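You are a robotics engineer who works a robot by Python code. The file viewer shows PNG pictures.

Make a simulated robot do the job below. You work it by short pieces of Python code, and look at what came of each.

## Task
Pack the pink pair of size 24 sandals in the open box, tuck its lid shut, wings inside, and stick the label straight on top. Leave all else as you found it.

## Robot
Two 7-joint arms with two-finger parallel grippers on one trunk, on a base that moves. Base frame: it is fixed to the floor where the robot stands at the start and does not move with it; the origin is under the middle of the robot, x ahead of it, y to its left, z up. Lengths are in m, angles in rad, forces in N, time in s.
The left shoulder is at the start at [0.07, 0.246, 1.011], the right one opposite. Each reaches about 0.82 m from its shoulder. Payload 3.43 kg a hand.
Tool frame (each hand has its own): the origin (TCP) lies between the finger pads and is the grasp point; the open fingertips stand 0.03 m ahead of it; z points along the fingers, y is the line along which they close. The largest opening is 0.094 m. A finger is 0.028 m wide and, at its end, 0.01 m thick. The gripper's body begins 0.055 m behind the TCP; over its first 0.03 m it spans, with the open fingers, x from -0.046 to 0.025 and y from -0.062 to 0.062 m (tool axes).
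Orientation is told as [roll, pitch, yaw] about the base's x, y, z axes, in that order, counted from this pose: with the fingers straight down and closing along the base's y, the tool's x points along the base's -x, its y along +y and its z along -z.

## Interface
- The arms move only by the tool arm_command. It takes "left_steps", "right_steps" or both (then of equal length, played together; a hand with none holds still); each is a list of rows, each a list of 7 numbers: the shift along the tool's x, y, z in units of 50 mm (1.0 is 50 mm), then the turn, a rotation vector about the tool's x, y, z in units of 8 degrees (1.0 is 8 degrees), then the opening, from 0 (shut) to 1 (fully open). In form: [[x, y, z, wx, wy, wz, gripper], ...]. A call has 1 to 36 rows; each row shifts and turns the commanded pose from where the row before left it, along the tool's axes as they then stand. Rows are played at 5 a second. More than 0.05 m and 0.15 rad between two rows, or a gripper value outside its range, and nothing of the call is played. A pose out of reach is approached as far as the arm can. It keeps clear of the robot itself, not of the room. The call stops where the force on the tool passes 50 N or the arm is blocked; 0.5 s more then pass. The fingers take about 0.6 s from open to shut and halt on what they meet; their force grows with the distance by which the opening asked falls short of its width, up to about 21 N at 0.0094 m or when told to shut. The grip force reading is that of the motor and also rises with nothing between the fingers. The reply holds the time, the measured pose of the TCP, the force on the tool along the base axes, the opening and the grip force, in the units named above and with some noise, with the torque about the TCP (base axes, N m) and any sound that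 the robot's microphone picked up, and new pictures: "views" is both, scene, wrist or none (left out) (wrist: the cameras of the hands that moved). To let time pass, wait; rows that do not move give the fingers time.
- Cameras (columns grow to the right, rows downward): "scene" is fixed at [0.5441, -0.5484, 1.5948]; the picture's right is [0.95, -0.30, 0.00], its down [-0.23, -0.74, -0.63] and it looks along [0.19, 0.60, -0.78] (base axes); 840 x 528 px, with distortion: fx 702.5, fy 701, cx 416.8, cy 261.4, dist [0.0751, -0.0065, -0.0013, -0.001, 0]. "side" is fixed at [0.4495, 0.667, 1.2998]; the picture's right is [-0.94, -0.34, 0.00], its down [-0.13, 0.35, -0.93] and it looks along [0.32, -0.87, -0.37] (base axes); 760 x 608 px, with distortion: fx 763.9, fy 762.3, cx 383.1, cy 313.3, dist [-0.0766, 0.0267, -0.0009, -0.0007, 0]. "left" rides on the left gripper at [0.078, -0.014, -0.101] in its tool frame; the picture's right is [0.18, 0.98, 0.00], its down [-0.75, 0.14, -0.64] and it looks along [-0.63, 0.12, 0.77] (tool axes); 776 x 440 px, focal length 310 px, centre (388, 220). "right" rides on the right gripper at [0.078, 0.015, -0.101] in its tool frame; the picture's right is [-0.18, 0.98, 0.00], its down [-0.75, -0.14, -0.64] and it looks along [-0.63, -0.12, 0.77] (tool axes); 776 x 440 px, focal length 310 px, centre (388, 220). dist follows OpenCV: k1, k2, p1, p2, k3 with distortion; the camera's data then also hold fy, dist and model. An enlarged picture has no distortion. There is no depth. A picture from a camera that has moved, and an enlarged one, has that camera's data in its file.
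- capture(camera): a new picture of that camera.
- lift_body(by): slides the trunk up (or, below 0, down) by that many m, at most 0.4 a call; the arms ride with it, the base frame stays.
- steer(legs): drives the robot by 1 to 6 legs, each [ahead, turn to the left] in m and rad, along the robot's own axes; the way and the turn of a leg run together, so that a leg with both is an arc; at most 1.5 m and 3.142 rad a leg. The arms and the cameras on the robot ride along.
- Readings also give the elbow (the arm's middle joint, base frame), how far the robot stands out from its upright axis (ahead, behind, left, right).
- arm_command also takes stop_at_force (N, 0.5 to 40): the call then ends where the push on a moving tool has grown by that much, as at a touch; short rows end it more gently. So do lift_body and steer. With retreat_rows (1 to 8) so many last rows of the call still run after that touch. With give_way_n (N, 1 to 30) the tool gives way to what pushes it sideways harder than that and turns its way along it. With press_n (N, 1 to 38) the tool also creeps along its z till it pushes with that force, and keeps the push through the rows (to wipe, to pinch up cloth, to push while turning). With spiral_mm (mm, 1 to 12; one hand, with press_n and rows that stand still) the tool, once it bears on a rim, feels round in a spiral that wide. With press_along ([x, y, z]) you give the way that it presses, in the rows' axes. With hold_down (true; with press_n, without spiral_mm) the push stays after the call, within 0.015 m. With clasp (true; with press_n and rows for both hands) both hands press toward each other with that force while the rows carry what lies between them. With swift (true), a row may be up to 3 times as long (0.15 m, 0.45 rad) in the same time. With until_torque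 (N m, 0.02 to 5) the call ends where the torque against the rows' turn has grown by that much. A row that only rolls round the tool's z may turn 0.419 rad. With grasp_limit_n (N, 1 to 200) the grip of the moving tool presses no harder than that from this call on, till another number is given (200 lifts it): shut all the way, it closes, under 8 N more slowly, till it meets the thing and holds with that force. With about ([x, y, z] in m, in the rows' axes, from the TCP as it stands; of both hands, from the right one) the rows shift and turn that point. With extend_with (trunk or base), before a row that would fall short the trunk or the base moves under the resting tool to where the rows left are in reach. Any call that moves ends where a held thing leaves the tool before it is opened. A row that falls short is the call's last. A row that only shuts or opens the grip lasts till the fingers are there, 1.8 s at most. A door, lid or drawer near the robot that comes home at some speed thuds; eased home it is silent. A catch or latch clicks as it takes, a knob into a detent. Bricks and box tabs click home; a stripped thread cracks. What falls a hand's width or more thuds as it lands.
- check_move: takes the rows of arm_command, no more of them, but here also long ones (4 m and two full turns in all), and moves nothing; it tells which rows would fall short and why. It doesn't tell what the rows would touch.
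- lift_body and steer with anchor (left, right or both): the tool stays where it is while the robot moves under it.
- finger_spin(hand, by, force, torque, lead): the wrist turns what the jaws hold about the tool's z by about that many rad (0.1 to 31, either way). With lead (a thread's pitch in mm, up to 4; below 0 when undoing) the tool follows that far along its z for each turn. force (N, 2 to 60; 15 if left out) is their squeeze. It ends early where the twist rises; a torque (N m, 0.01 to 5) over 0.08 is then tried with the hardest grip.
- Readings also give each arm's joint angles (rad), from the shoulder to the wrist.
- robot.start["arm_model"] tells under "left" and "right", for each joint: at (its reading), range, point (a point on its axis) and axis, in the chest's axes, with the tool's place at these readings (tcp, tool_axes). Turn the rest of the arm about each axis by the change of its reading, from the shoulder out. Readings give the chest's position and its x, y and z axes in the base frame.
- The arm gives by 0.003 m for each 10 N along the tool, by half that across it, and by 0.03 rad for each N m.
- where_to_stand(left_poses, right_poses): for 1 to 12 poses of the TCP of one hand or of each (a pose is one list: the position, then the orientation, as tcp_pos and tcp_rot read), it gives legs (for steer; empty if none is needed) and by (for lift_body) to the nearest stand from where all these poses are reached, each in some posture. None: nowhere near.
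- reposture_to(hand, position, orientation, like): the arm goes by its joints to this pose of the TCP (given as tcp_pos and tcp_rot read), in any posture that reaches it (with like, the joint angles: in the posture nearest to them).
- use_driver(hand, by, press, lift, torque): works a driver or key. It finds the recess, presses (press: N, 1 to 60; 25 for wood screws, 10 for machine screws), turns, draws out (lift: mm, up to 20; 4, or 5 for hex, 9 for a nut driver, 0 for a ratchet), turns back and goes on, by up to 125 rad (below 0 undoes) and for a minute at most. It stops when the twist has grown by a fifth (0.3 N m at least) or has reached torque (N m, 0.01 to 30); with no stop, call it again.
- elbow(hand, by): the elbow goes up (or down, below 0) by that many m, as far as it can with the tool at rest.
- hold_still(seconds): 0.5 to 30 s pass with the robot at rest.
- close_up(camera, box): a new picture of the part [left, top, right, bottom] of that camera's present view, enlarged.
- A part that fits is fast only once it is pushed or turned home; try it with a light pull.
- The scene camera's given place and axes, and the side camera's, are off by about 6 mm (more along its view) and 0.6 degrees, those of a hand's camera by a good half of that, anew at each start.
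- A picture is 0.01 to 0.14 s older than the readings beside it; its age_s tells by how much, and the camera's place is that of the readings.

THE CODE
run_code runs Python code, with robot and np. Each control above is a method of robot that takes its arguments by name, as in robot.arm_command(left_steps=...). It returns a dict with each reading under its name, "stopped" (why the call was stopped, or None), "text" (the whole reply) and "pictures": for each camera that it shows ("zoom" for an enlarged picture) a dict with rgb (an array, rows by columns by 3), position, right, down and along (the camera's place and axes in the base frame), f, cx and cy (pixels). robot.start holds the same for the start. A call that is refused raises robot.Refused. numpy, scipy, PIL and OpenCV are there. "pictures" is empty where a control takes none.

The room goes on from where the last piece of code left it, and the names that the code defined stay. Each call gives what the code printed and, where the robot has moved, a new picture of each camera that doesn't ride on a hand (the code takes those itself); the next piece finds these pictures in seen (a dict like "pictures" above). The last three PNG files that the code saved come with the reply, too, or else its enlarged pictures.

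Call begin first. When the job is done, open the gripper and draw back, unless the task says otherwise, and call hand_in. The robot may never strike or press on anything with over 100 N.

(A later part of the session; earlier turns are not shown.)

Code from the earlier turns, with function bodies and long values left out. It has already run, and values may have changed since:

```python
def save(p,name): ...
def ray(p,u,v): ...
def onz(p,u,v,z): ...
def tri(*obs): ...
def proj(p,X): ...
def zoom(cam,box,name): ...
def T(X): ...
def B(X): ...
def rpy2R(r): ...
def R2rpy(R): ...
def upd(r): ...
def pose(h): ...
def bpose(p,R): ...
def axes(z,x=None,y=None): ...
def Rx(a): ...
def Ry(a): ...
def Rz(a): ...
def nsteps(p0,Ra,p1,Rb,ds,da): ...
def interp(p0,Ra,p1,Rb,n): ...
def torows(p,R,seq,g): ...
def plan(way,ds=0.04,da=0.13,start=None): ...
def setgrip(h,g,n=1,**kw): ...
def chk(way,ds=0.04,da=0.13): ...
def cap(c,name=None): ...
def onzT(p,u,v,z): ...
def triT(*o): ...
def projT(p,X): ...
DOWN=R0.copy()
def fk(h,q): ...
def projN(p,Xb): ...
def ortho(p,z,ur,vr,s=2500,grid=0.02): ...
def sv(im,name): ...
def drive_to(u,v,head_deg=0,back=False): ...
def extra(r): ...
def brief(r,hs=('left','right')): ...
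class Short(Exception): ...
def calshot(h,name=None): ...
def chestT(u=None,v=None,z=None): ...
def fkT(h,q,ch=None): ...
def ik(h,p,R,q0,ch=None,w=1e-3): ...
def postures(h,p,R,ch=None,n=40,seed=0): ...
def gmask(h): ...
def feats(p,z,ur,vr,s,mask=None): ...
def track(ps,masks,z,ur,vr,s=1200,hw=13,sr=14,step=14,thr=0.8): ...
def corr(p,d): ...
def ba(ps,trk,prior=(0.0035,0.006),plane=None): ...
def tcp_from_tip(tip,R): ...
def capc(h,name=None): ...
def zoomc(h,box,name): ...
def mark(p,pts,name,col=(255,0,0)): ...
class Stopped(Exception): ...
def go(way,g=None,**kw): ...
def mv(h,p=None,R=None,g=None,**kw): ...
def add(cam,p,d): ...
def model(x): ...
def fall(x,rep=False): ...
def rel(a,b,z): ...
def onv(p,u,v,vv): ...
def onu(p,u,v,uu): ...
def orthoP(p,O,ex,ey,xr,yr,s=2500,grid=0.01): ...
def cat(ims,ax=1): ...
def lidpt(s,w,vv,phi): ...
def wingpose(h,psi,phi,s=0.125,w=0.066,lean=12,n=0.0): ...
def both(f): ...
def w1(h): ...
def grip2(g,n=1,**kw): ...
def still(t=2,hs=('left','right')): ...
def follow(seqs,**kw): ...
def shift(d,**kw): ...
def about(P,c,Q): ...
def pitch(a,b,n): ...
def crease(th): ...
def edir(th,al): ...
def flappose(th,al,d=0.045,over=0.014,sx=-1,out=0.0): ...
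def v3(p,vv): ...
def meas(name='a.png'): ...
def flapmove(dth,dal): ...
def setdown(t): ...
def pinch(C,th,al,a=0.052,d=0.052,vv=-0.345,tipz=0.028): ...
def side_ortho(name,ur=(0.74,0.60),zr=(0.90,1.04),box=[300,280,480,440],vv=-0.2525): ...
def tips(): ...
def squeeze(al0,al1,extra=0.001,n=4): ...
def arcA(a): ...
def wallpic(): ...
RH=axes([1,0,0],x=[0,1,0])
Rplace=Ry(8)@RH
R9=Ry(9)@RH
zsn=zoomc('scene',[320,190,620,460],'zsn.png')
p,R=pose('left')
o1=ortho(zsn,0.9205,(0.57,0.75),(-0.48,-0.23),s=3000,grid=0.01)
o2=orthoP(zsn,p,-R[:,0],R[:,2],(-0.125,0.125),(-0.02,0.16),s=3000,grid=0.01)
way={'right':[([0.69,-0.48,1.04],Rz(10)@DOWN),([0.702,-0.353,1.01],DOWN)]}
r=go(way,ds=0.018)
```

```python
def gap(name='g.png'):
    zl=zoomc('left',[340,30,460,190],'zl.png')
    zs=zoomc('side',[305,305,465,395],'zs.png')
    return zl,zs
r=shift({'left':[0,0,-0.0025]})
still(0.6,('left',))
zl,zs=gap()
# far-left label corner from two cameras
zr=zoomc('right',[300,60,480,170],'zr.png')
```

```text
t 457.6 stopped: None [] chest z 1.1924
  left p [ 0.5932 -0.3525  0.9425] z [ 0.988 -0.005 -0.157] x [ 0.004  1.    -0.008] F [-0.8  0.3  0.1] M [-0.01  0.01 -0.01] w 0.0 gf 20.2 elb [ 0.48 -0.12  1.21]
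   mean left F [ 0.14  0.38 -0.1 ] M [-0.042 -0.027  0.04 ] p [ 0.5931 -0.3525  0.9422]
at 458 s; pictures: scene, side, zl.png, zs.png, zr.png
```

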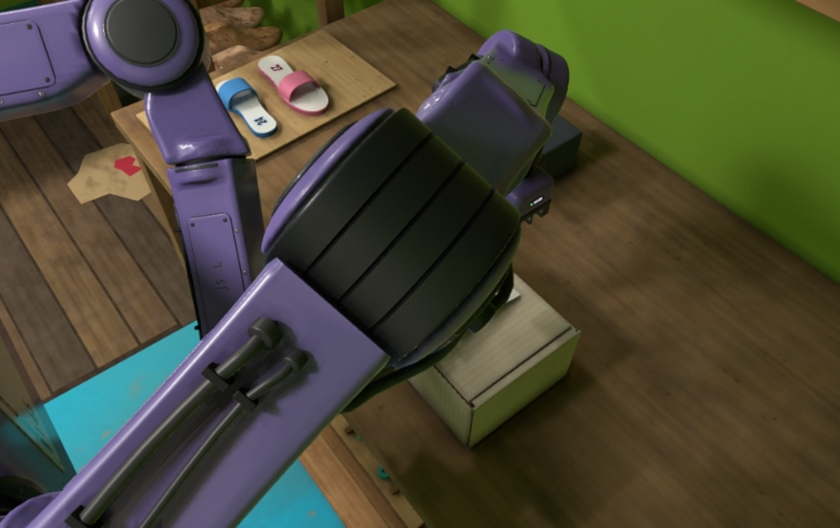

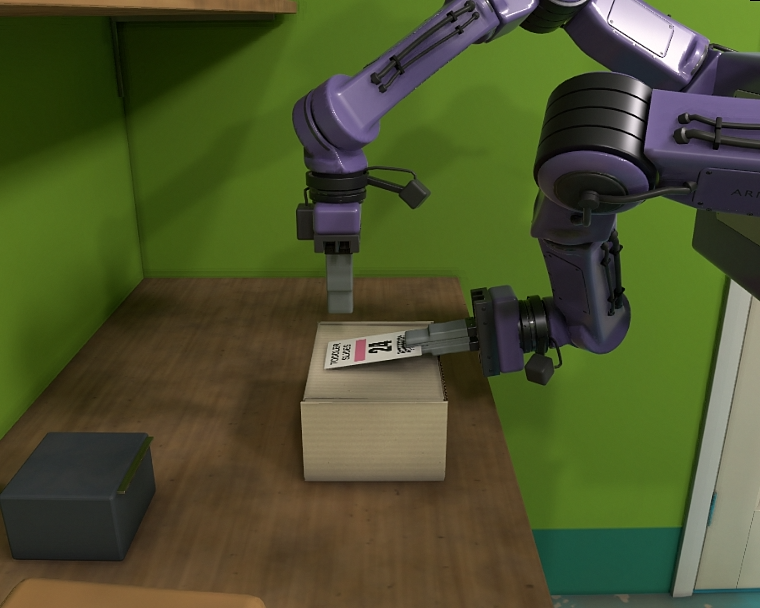

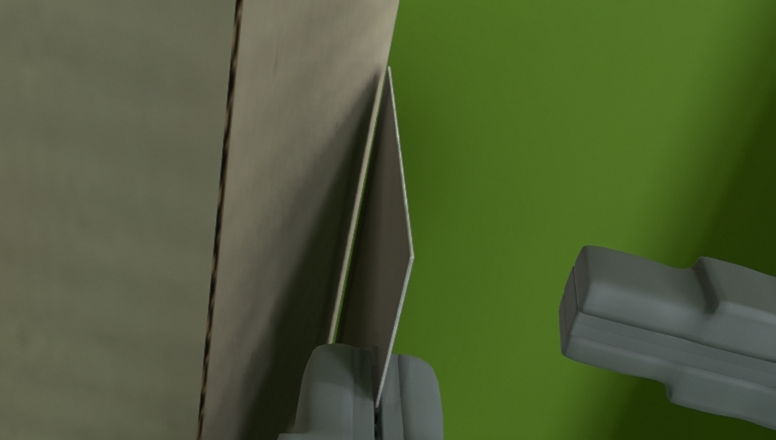

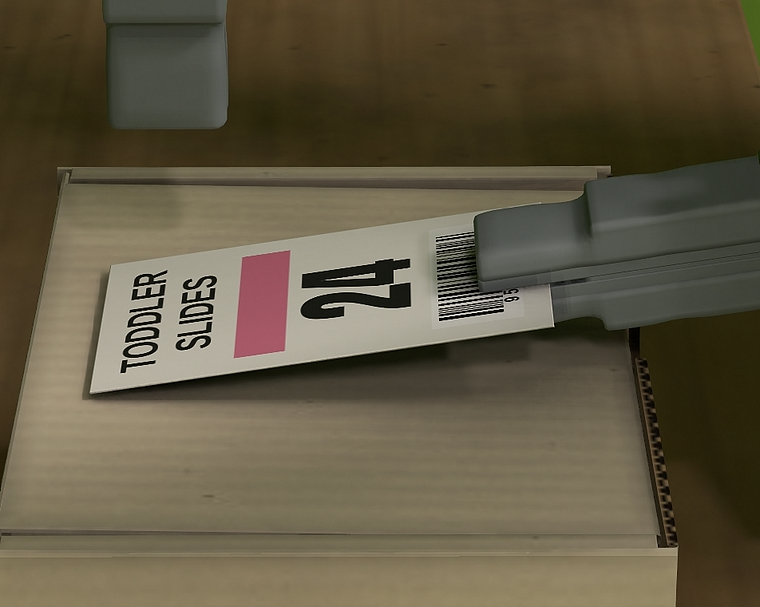

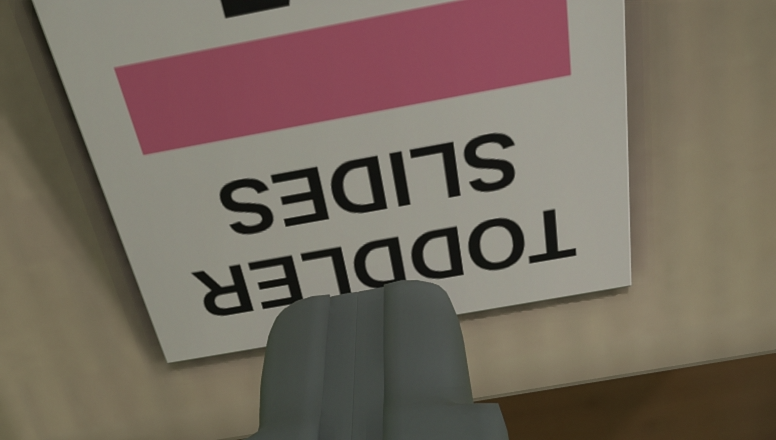

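```python
zr2=zoomc('right',[220,30,600,210],'zr2.png')
a=onzT(zr,168,362,0.9228);b=onzT(zr,631.5,286,0.9228)
print(a,b,np.degrees(np.arctan2(b[0]-a[0],b[1]-a[1])),(a+b)/2,np.linalg.norm(a-b))
o=ortho(zr2,0.9215,(0.66,0.75),(-0.48,-0.23),s=5000,grid=0.01); sv(o,'o.png')
```

```text
[ 0.7177 -0.3961  0.9228] [ 0.7182 -0.3185  0.9228] 0.34375823822782176 [ 0.718  -0.3573  0.9228] 0.07758303208205691
at 458 s; pictures: zr2.png, o.png
```

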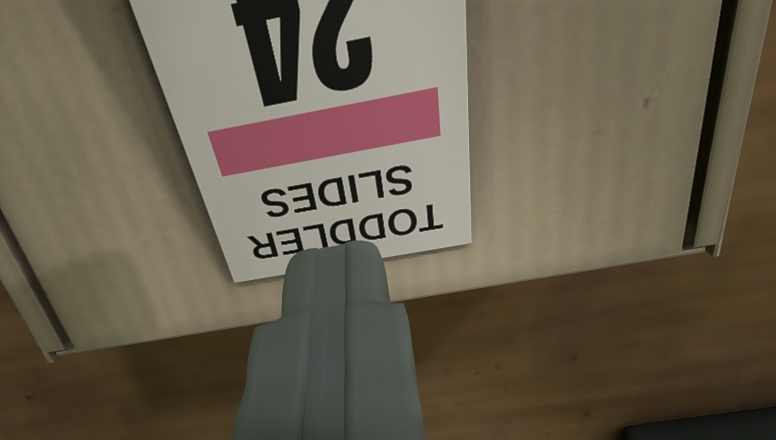

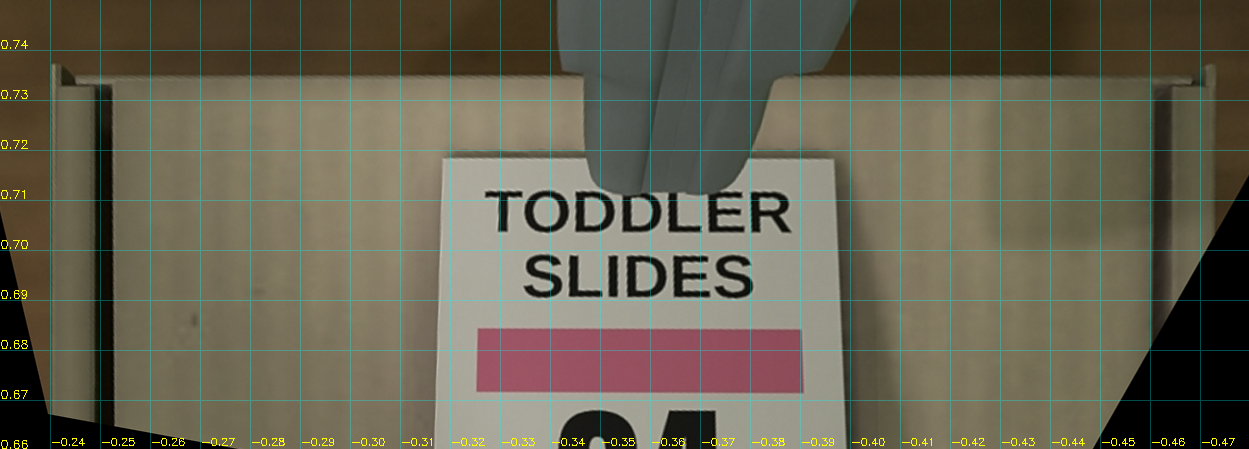

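```python
r=mv('right',[0.716,-0.3535,0.962],DOWN,ds=0.008)
print(pose('left'))
r=shift({'left':[-0.0015,0.0006,-0.002]})
still(1)
zl,zs=gap()
```

```text
t 460.5 stopped: None [] chest z 1.1924
  right p [ 0.7159 -0.3544  0.961 ] z [-0.005 -0.003 -1.   ] x [-1.    -0.003  0.005] F [-0.2 -0.3 -0.4] M [-0.02  0.04  0.  ] w 0.0001 gf 15.9 elb [ 0.47 -0.51  1.3 ]
(array([ 0.5931, -0.3525,  0.9423]), array([[ 0.007 ,  0.1591,  0.9872],
       [ 1.    ,  0.0028, -0.0076],
       [-0.004 ,  0.9873, -0.1591]]))
t 461.1 stopped: None [] chest z 1.1924
  left p [ 0.5911 -0.3503  0.9408] z [ 0.988 -0.006 -0.157] x [ 0.005  1.    -0.007] F [-0.1 -1.   0.1] M [ 0.01 -0.04 -0.02] w 0.0 gf 19.7 elb [ 0.48 -0.12  1.21]
   mean left F [ 0.68  0.71 -0.4 ] M [ 0.002 -0.054  0.   ] p [ 0.5909 -0.3503  0.9406]
   mean right F [ 0.53  0.87 -0.1 ] M [ 0.003  0.009 -0.04 ] p [ 0.7159 -0.3544  0.961 ]
at 462 s; pictures: scene, side, zl.png, zs.png
```

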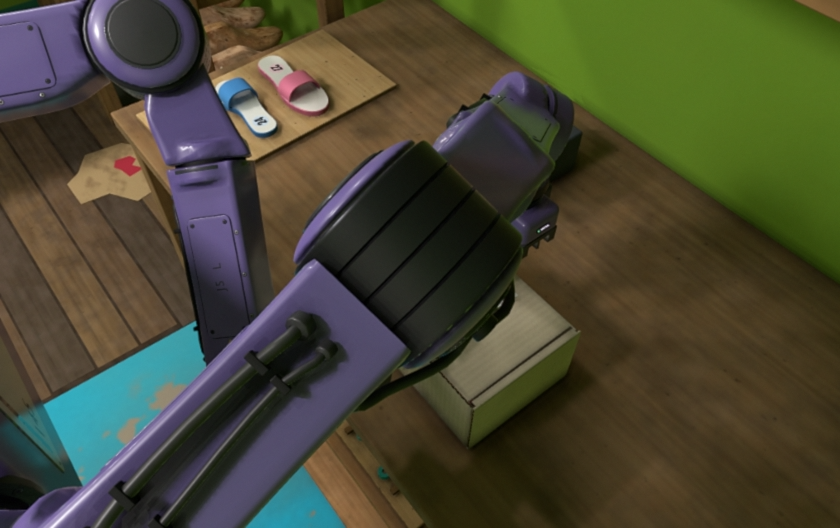

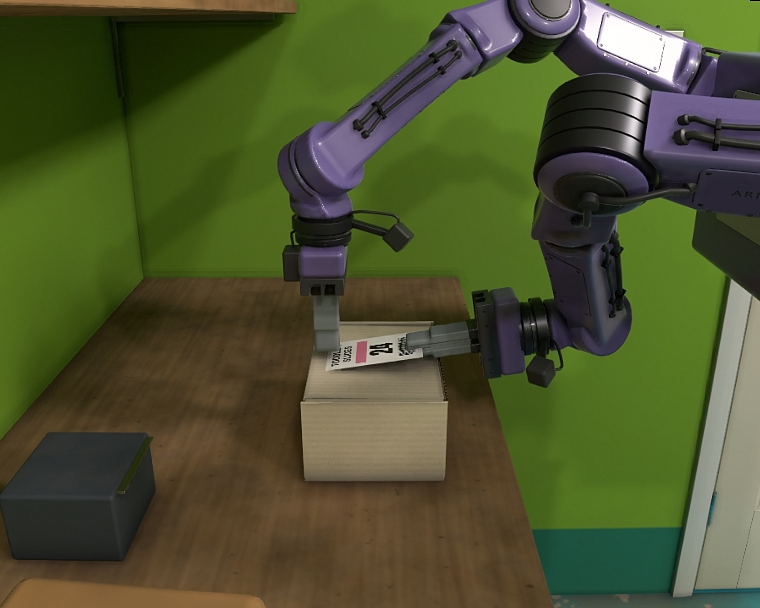

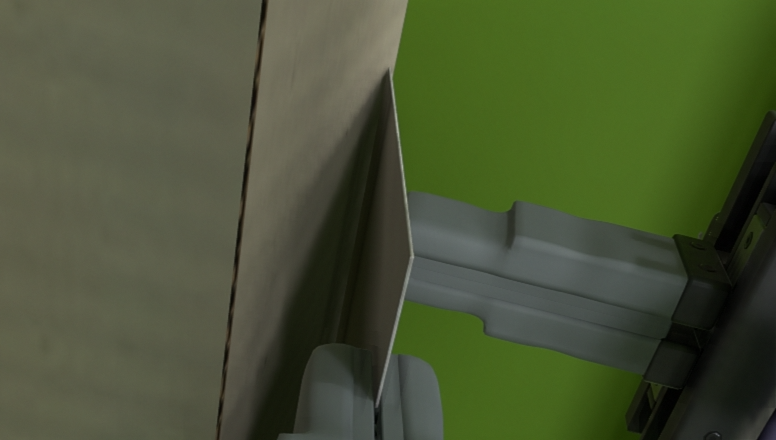

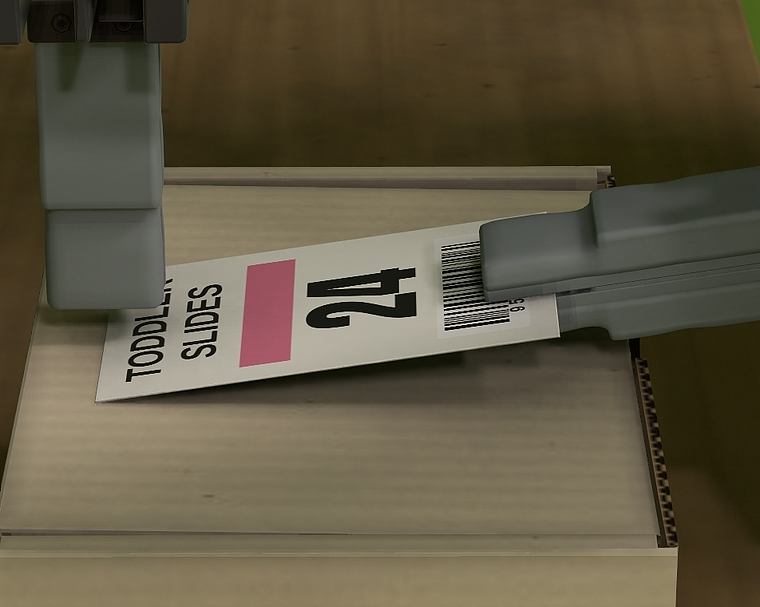

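```python
r=shift({'right':[0,0,-0.006]})
r=upd(robot.arm_command(right_steps=[[0,0,0,0,0,0,0.0]]*10,press_n=3,hold_down=True)); brief(r); print(r['text'][:600])
still(1)
zl,zs=gap()
```

```text
t 463.1 stopped: None [] chest z 1.1924
  right p [ 0.7154 -0.3551  0.9558] z [-0.006 -0.003 -1.   ] x [-1.    -0.001  0.006] F [-0.2 -0.   1.2] M [ 0.04  0.01 -0.01] w 0.0001 gf 16.1 elb [ 0.47 -0.51  1.3 ]
t 465.2 stopped: None [] chest z 1.1924
  left p [ 0.5908 -0.3503  0.9406] z [ 0.988 -0.006 -0.156] x [ 0.006  1.    -0.003] F [ 1.2  0.3 -0.4] M [ 0.05  0.   -0.01] w 0.0 gf 20.2 elb [ 0.48 -0.12  1.21]
  right p [ 0.7156 -0.3555  0.953 ] z [-0.006 -0.003 -1.   ] x [-1.    -0.001  0.006] F [-0.4  0.9  3.3] M [-0.01  0.04 -0.01] w 0.0001 gf 15.0 elb [ 0.46 -0.51  1.3 ]
time_s: 465.2
left_tcp_pos: [0.6752, -0.1259, 0.9406]
left_tcp_rot: [1.414, -0.003, -1.226]
left_force: [1.0, 0.7, -0.4]
left_mean force: [0.58, 0.17, -0.43]
left_moment: [0.05, 0.02, -0.01]
left_grip_width: 0.0
left_grasp_force: 20.2
left_joint angles: [1.702, -0.225, 0.822, 1.81, -1.995, -2.196, 1.639]
left_elbow: [0.4934, 0.0489, 1.2075]
right_tcp_pos: [0.7942, -0.0879, 0.953]
right_tcp_rot: [-0.003, 0.006, 0.352]
right_force: [-0.7, 0.7, 3.3]
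right_mean force: [-0.26, -0.08, 2.45]
right_still pressing with: 3
right_moment: [-0.02, 0.04, -0.01]
right_grip_width: 0.0001
right_grasp_force: 15
   mean left F [0.78 0.67 0.  ] M [ 0.121  0.041 -0.02 ] p [ 0.5908 -0.3503  0.9406]
   mean right F [-0.22 -0.03  3.  ] M [ 0.021  0.056 -0.02 ] p [ 0.7155 -0.3554  0.953 ]
at 466 s; pictures: scene, side, zl.png, zs.png
```

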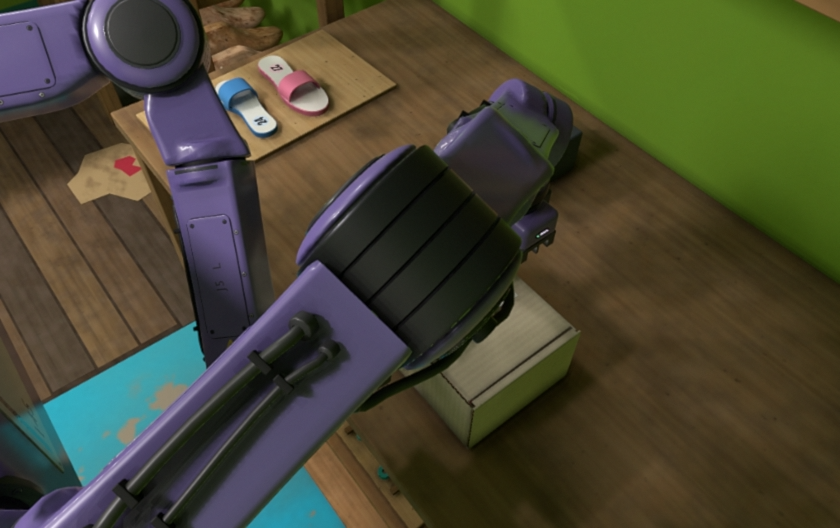

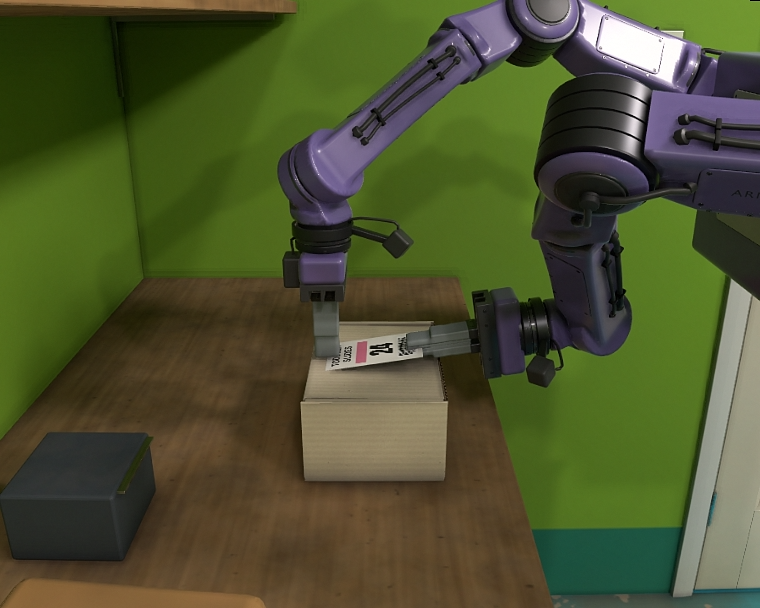

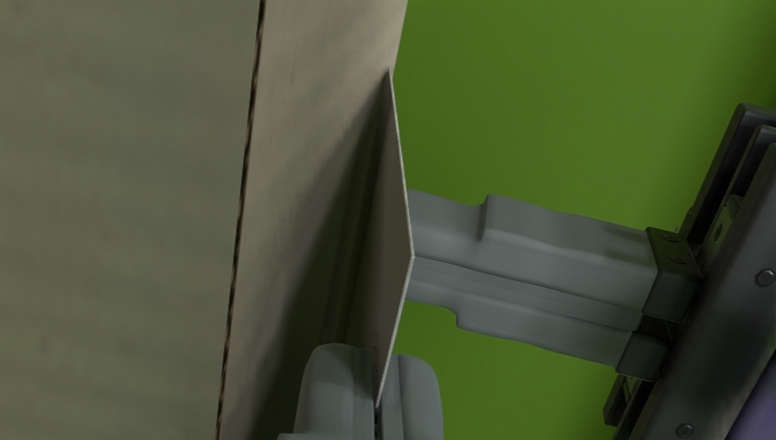

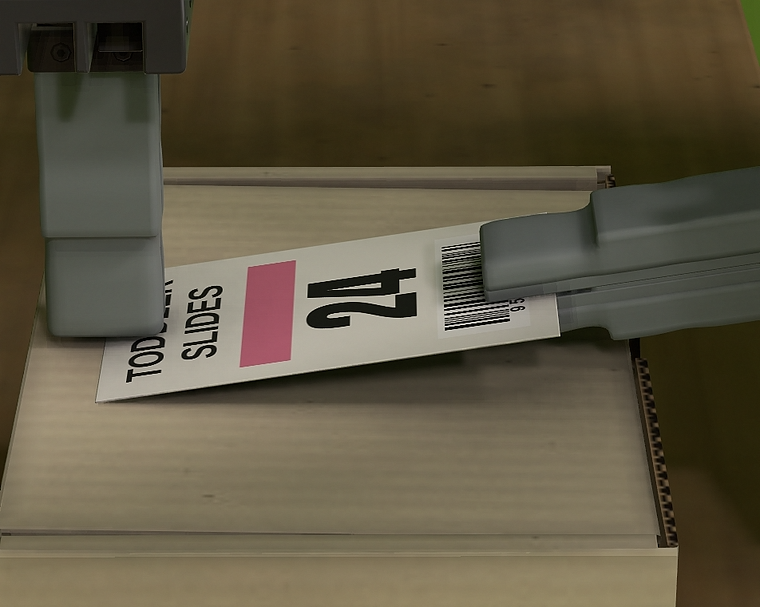

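```python
setgrip('left',0.055,n=3)
zl=zoomc('left',[340,30,460,190],'zl.png')
rows=[[0,0,-0.002/0.05,0,0,0,0.055]]*5
r=upd(robot.arm_command(left_steps=rows)); brief(r)
zs=zoomc('side',[305,305,465,395],'zs.png')
```

```text
t 467.2 stopped: None [] chest z 1.1924
  left p [ 0.5907 -0.3502  0.9406] z [ 0.988 -0.006 -0.156] x [ 0.006  1.    -0.003] F [-0.9 -0.2 -0.6] M [-0.02  0.02  0.  ] w 0.0059 gf 0.2 elb [ 0.48 -0.12  1.21]
t 468.6 stopped: None [] chest z 1.1924
  left p [ 0.5807 -0.3503  0.9412] z [ 0.987 -0.006 -0.158] x [ 0.006  1.    -0.003] F [ 0.6 -0.2 -0.4] M [-0.    0.05 -0.03] w 0.0059 gf 0.2 elb [ 0.48 -0.13  1.21]
  right p [ 0.7155 -0.3555  0.9526] z [-0.006 -0.003 -1.   ] x [-1.    -0.001  0.006] F [-1.1  0.2  2.6] M [-0.01  0.05  0.01] w 0.0001 gf 15.9 elb [ 0.46 -0.51  1.3 ]
at 469 s; pictures: scene, side, zl.png, zs.png
```

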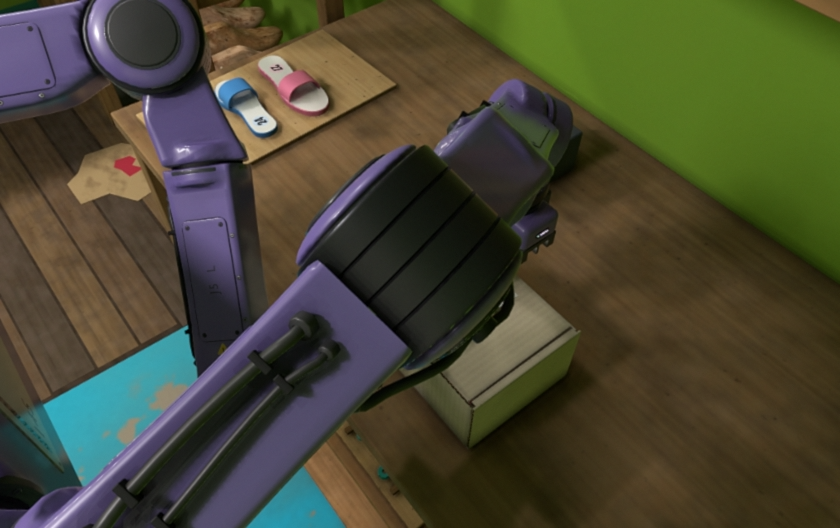

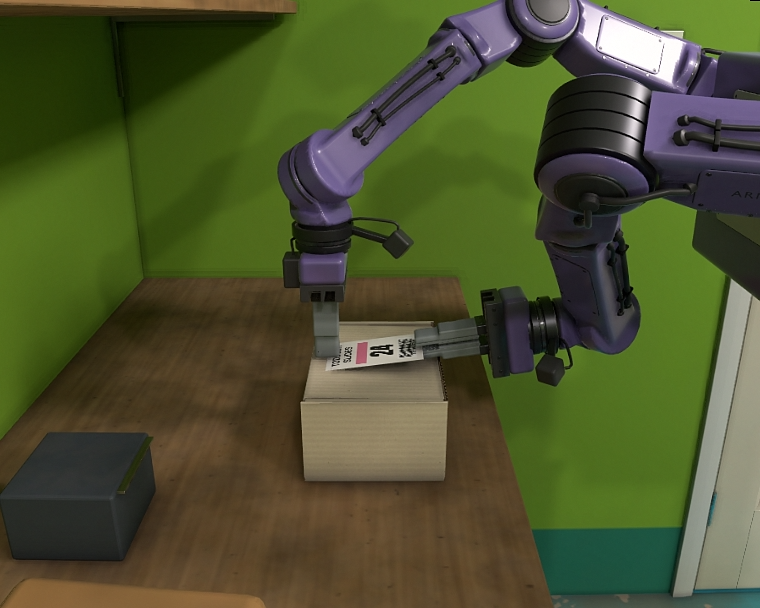

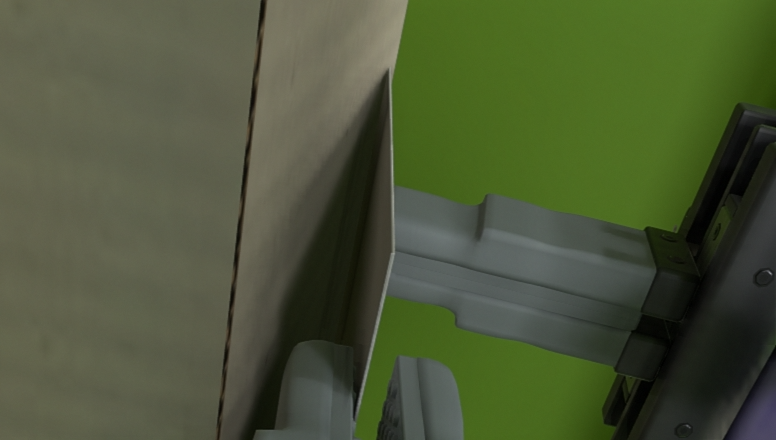

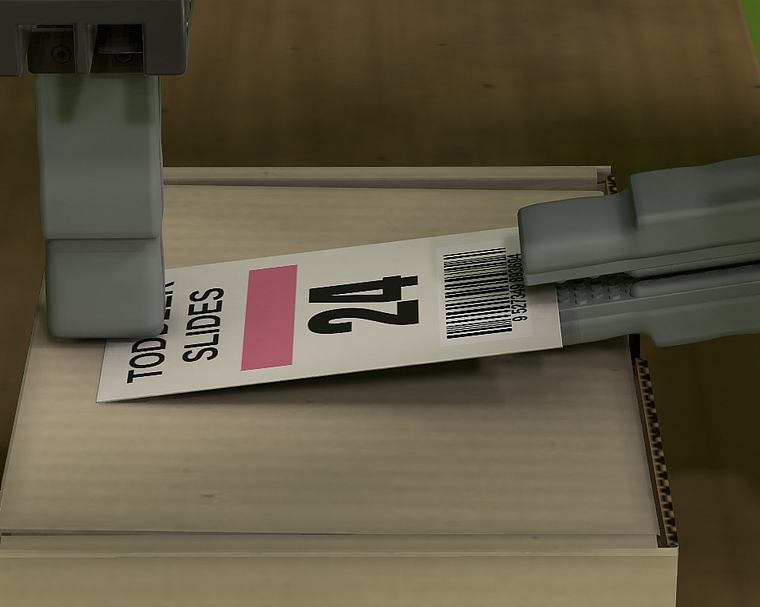

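```python
rows=[[0,0,-0.0015/0.05,0,0,0,0.055]]*8+[[0,0,-0.004/0.05,0,0,0,0.055]]*4
r=upd(robot.arm_command(left_steps=rows)); brief(r)
still(1.5)
zl=zoomc('left',[280,20,480,220],'zl.png')
zs=zoomc('side',[305,305,465,395],'zs.png')
pr=capc('right','pr.png')
```

```text
t 471.5 stopped: None [] chest z 1.1847
  left p [ 0.5521 -0.3505  0.9477] z [ 0.987 -0.006 -0.158] x [ 0.006  1.    -0.003] F [ 0.7 -0.4  0.7] M [-0.01 -0.01  0.  ] w 0.0058 gf 0.0 elb [ 0.48 -0.13  1.2 ]
  right p [ 0.7153 -0.3537  0.9515] z [-0.004 -0.003 -1.   ] x [-1.    -0.001  0.004] F [0.7 1.2 1.5] M [-0.02 -0.05  0.01] w 0.0001 gf 15.6 elb [ 0.47 -0.51  1.3 ]
   mean left F [-0.16 -0.15 -0.3 ] M [-0.009  0.003  0.02 ] p [ 0.5521 -0.3505  0.9476]
   mean right F [0.81 0.77 2.8 ] M [0.013 0.006 0.03 ] p [ 0.7153 -0.3537  0.9515]
at 473 s; pictures: scene, side, zl.png, zs.png, pr.png
```

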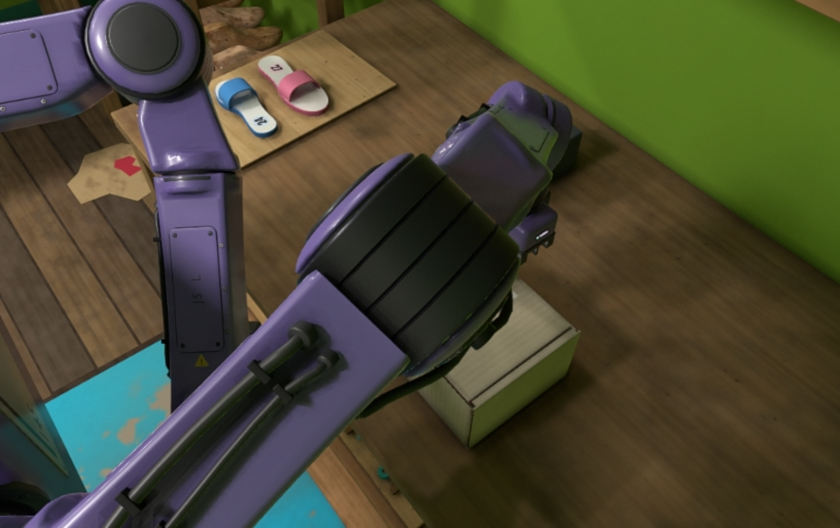

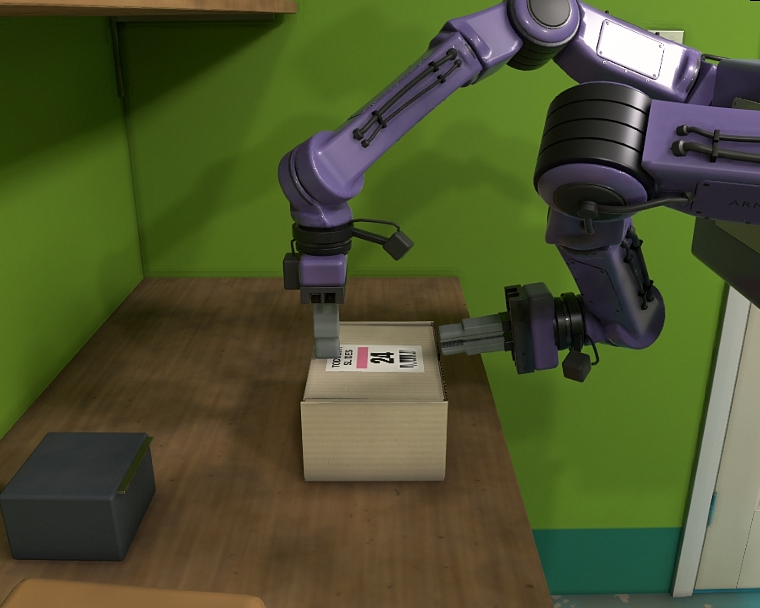

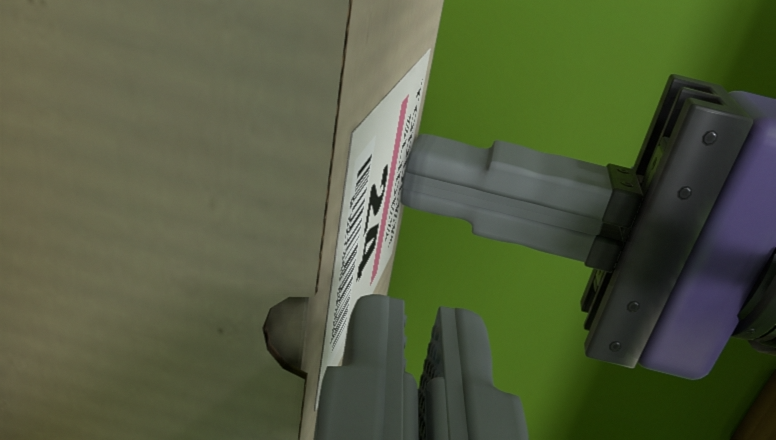

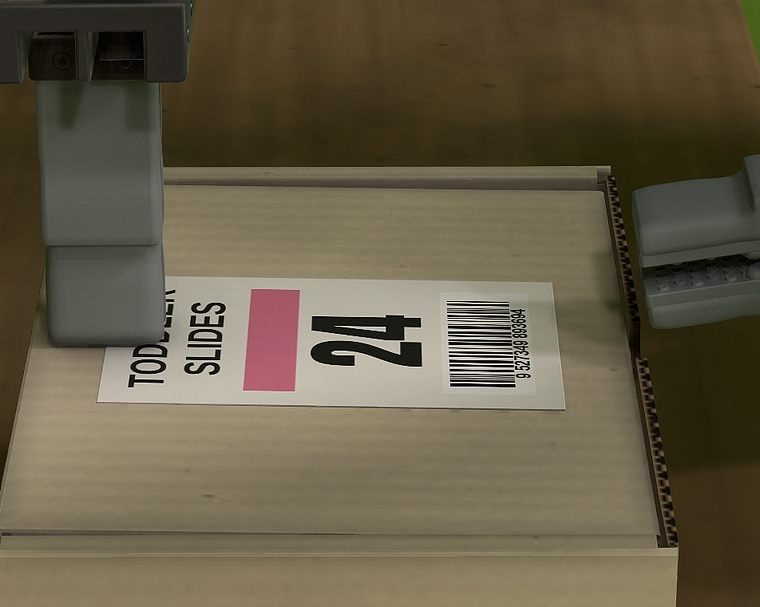

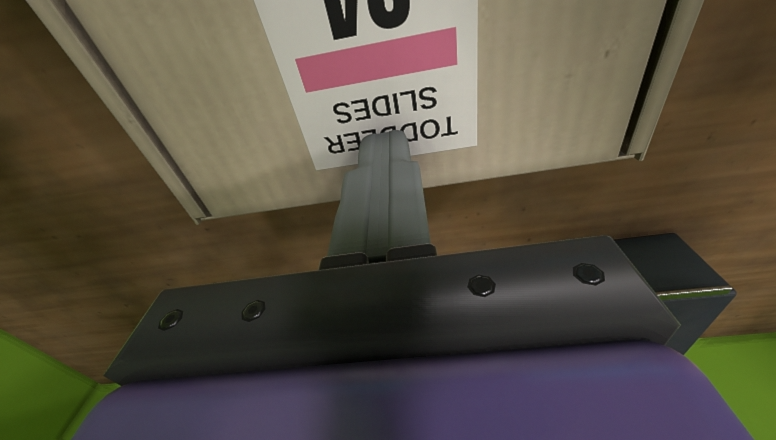

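```python
r=shift({'right':[0,0,0.012]})
way={'left':[([0.535,-0.33,0.96],R9),([0.535,-0.20,0.97],R9)]}
chk(way)
r=go(way,ds=0.015)
print(r['left_joint angles'],pose('right'))
zs0=zoomc('side',[305,305,465,395],'zs.png')
zr=zoomc('right',[200,0,620,230],'zr.png')
```

```text
t 474.1 stopped: None [] chest z 1.1847
  right p [ 0.7159 -0.3548  0.9616] z [-0.006 -0.003 -1.   ] x [-1.    -0.001  0.006] F [0.4 0.1 0.8] M [ 0.03 -0.    0.  ] w 0.0001 gf 15.2 elb [ 0.46 -0.51  1.3 ]
every row is in reach
t 476.8 stopped: None [] chest z 1.1903
  left p [ 0.5349 -0.1996  0.9703] z [ 0.987  0.    -0.159] x [-0.001  1.    -0.004] F [0.7 0.1 0. ] M [-0.03  0.    0.01] w 0.0058 gf 0.0 elb [ 0.48 -0.05  1.27]
[1.934, 0.003, 0.611, 2.377, -1.841, -2.494, 2.121] (array([ 0.7159, -0.3548,  0.9616]), array([[-1.    , -0.0012, -0.006 ],
       [-0.0012,  1.    , -0.003 ],
       [ 0.006 , -0.003 , -1.    ]]))
at 477 s; pictures: scene, side, zs.png, zr.png
```

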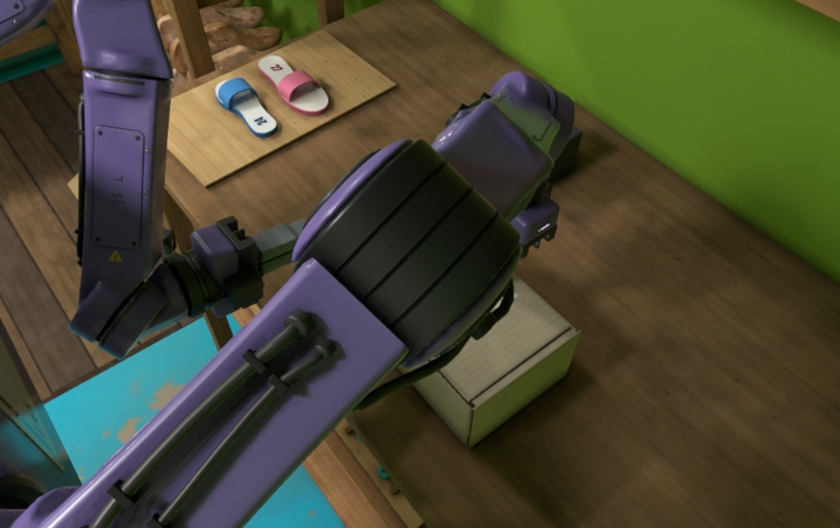

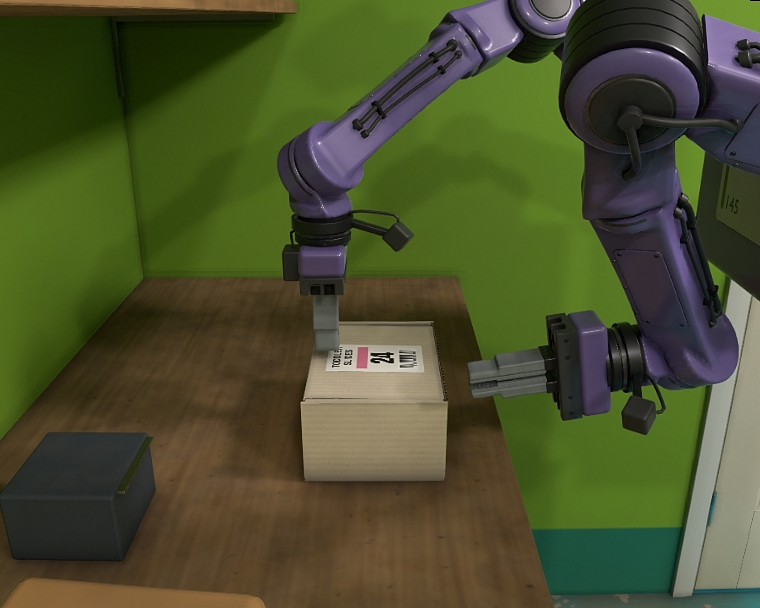

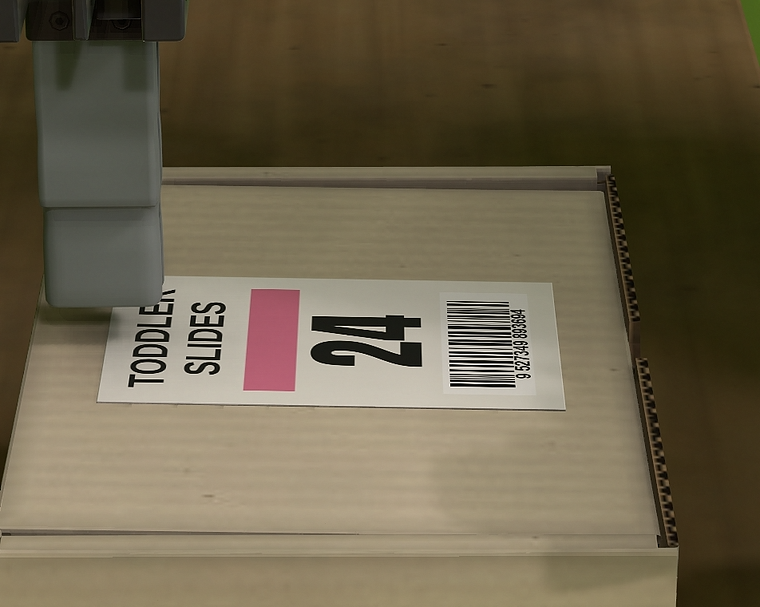

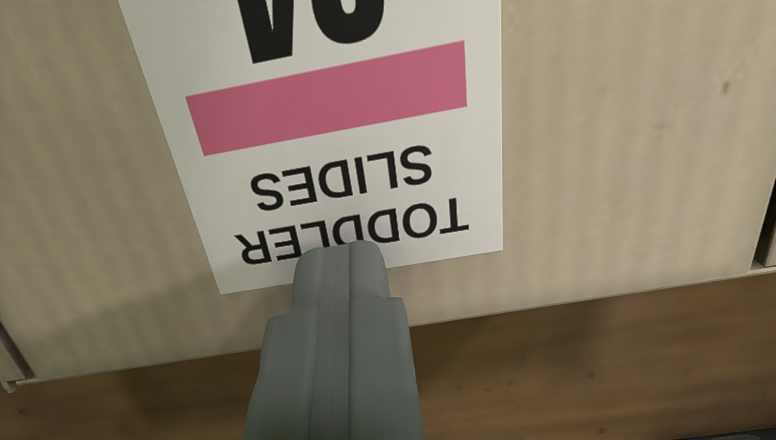

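```python
def lidz(u): return 0.9212-(0.736-u)*0.018
def onlid(p,a,b):
    X=onzT(p,a,b,0.92)
    for _ in range(3): X=onzT(p,a,b,lidz(X[0]))
    return X
c=[onlid(zs0,*q) for q in [(97,402),(565,409),(552,283)]]
print(c, np.degrees(np.arctan2(*(c[0]-c[1])[[1,0]])), np.degrees(np.arctan2(*(c[1]-c[2])[[0,1]])))
def dab(u,v,F,n=10,z0=0.9555,up=0.011):
    mv('right',[u,v,0.961],DOWN,ds=0.012)
    mv('right',[u,v,z0],DOWN,ds=0.004)
    r=upd(robot.arm_command(right_steps=[[0,0,0,0,0,0,0.0]]*n,press_n=F)); brief(r,['right']); print('   mean',r.get('right_mean force'))
    z=zoomc('side',[305,305,465,395],'zs_p.png')
    p,_=pose('right')
    r=shift({'right':[0,0,0.961-p[2]]})
    return z
dab(0.701,-0.353,7,n=14)
zs=zoomc('side',[305,305,465,395],'zs.png')
```

```text
[array([ 0.7171, -0.3176,  0.9209]), array([ 0.6027, -0.318 ,  0.9188]), array([ 0.6021, -0.3948,  0.9188])] 0.1964442078610678 0.4073633998167763
t 477.8 stopped: None [] chest z 1.1903
  right p [ 0.7005 -0.3519  0.9602] z [ 0.007 -0.001 -1.   ] x [-1.     0.007 -0.007] F [ 0.6 -1.   0.4] M [ 0.05 -0.03  0.04] w 0.0001 gf 16.0 elb [ 0.46 -0.51  1.32]
t 478.6 stopped: None [] chest z 1.1903
  right p [ 0.7011 -0.3537  0.9564] z [-0.001  0.003 -1.   ] x [-1.    -0.002  0.001] F [0.5 0.1 0.3] M [-0.01 -0.01  0.04] w 0.0001 gf 15.6 elb [ 0.46 -0.52  1.32]
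t 481.6 stopped: None [] chest z 1.1922
  right p [ 0.7005 -0.3544  0.9497] z [ 0.006  0.004 -1.   ] x [-1.    -0.001 -0.006] F [-0.6 -1.1  7.6] M [-0.02 -0.05 -0.01] w 0.0001 gf 15.6 elb [ 0.46 -0.51  1.31]
   mean [-0.38, -0.55, 5.36]
t 482.7 stopped: None [] chest z 1.1919
  right p [ 0.7023 -0.3549  0.9596] z [-0.     0.003 -1.   ] x [-1.    -0.002  0.   ] F [ 0.2 -0.1  0. ] M [-0.01  0.    0.03] w 0.0001 gf 16.0 elb [ 0.46 -0.51  1.32]
at 483 s; pictures: scene, side, zs_p.png, zs.png
```

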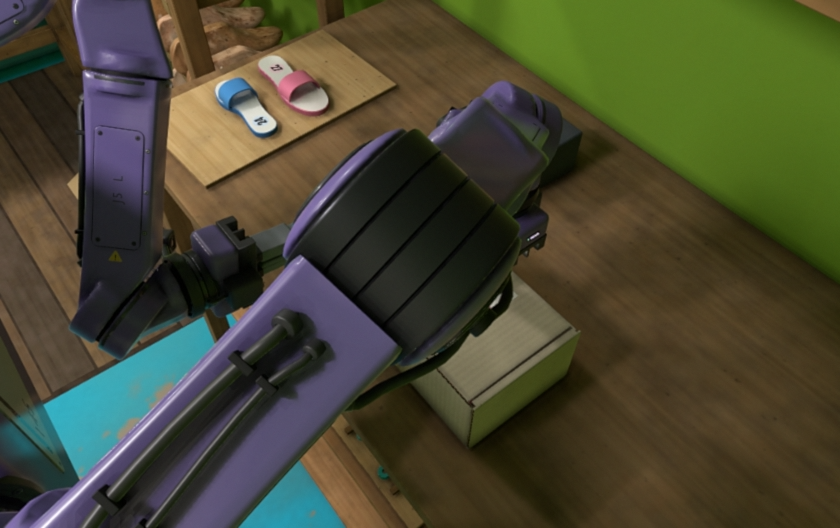

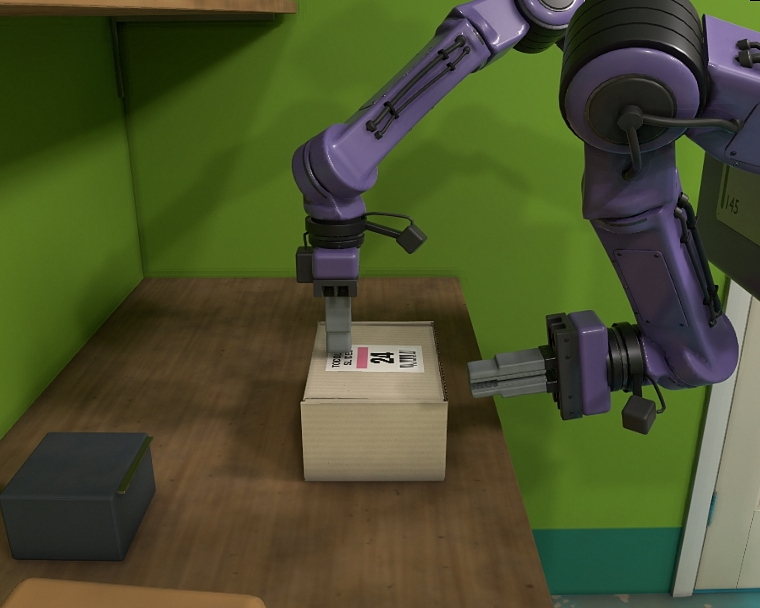

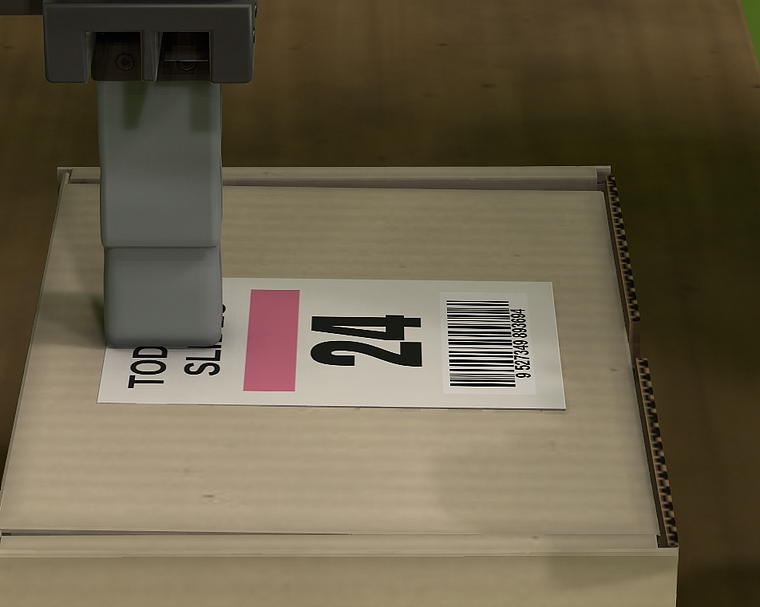

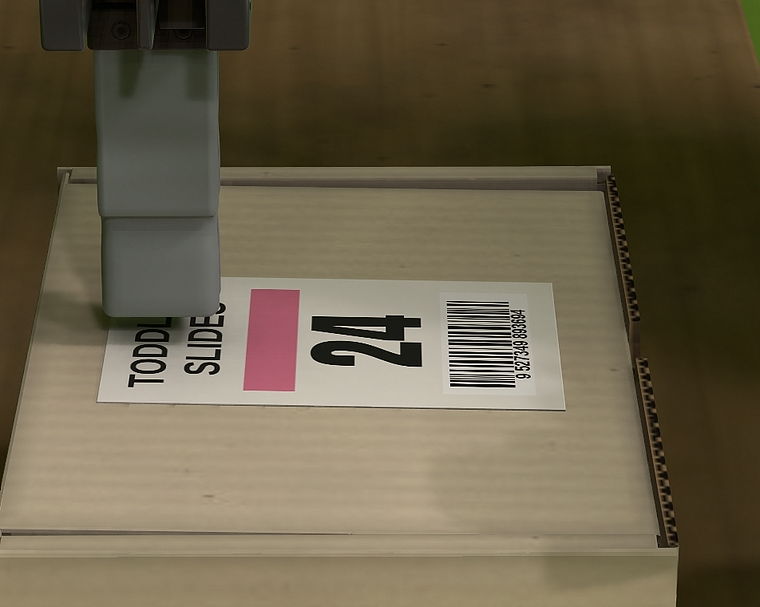

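```python
dab(0.662,-0.353,5,n=16,z0=0.954)
zs=zoomc('side',[305,305,465,395],'zs.png')
```

```text
t 483.9 stopped: None [] chest z 1.1919
  right p [ 0.6587 -0.3522  0.9603] z [-0.002 -0.004 -1.   ] x [-1.    -0.002  0.002] F [-0.5 -0.3  0. ] M [0. 0. 0.] w 0.0001 gf 15.7 elb [ 0.44 -0.52  1.35]
t 484.8 stopped: None [] chest z 1.1919
  right p [ 0.6643 -0.3533  0.9537] z [-0.003 -0.004 -1.   ] x [-1.    -0.002  0.003] F [0.  1.2 0.3] M [ 0.01 -0.04 -0.01] w 0.0001 gf 15.8 elb [ 0.45 -0.51  1.34]
t 488.2 stopped: None [] chest z 1.1903
  right p [ 0.664  -0.3533  0.9483] z [ 0.    -0.004 -1.   ] x [-1.    -0.002  0.   ] F [ 0.1 -0.3  4.1] M [-0.03 -0.06 -0.01] w 0.0001 gf 15.3 elb [ 0.45 -0.52  1.34]
   mean [-0.16, -0.16, 3.06]
t 489.4 stopped: None [] chest z 1.1914
  right p [ 0.6644 -0.3529  0.9587] z [-0.003 -0.002 -1.   ] x [-1.    -0.002  0.003] F [ 0.2  1.1 -0.4] M [0.   0.04 0.01] w 0.0001 gf 16.0 elb [ 0.44 -0.52  1.34]
at 489 s; pictures: scene, side, zs_p.png, zs.png
```

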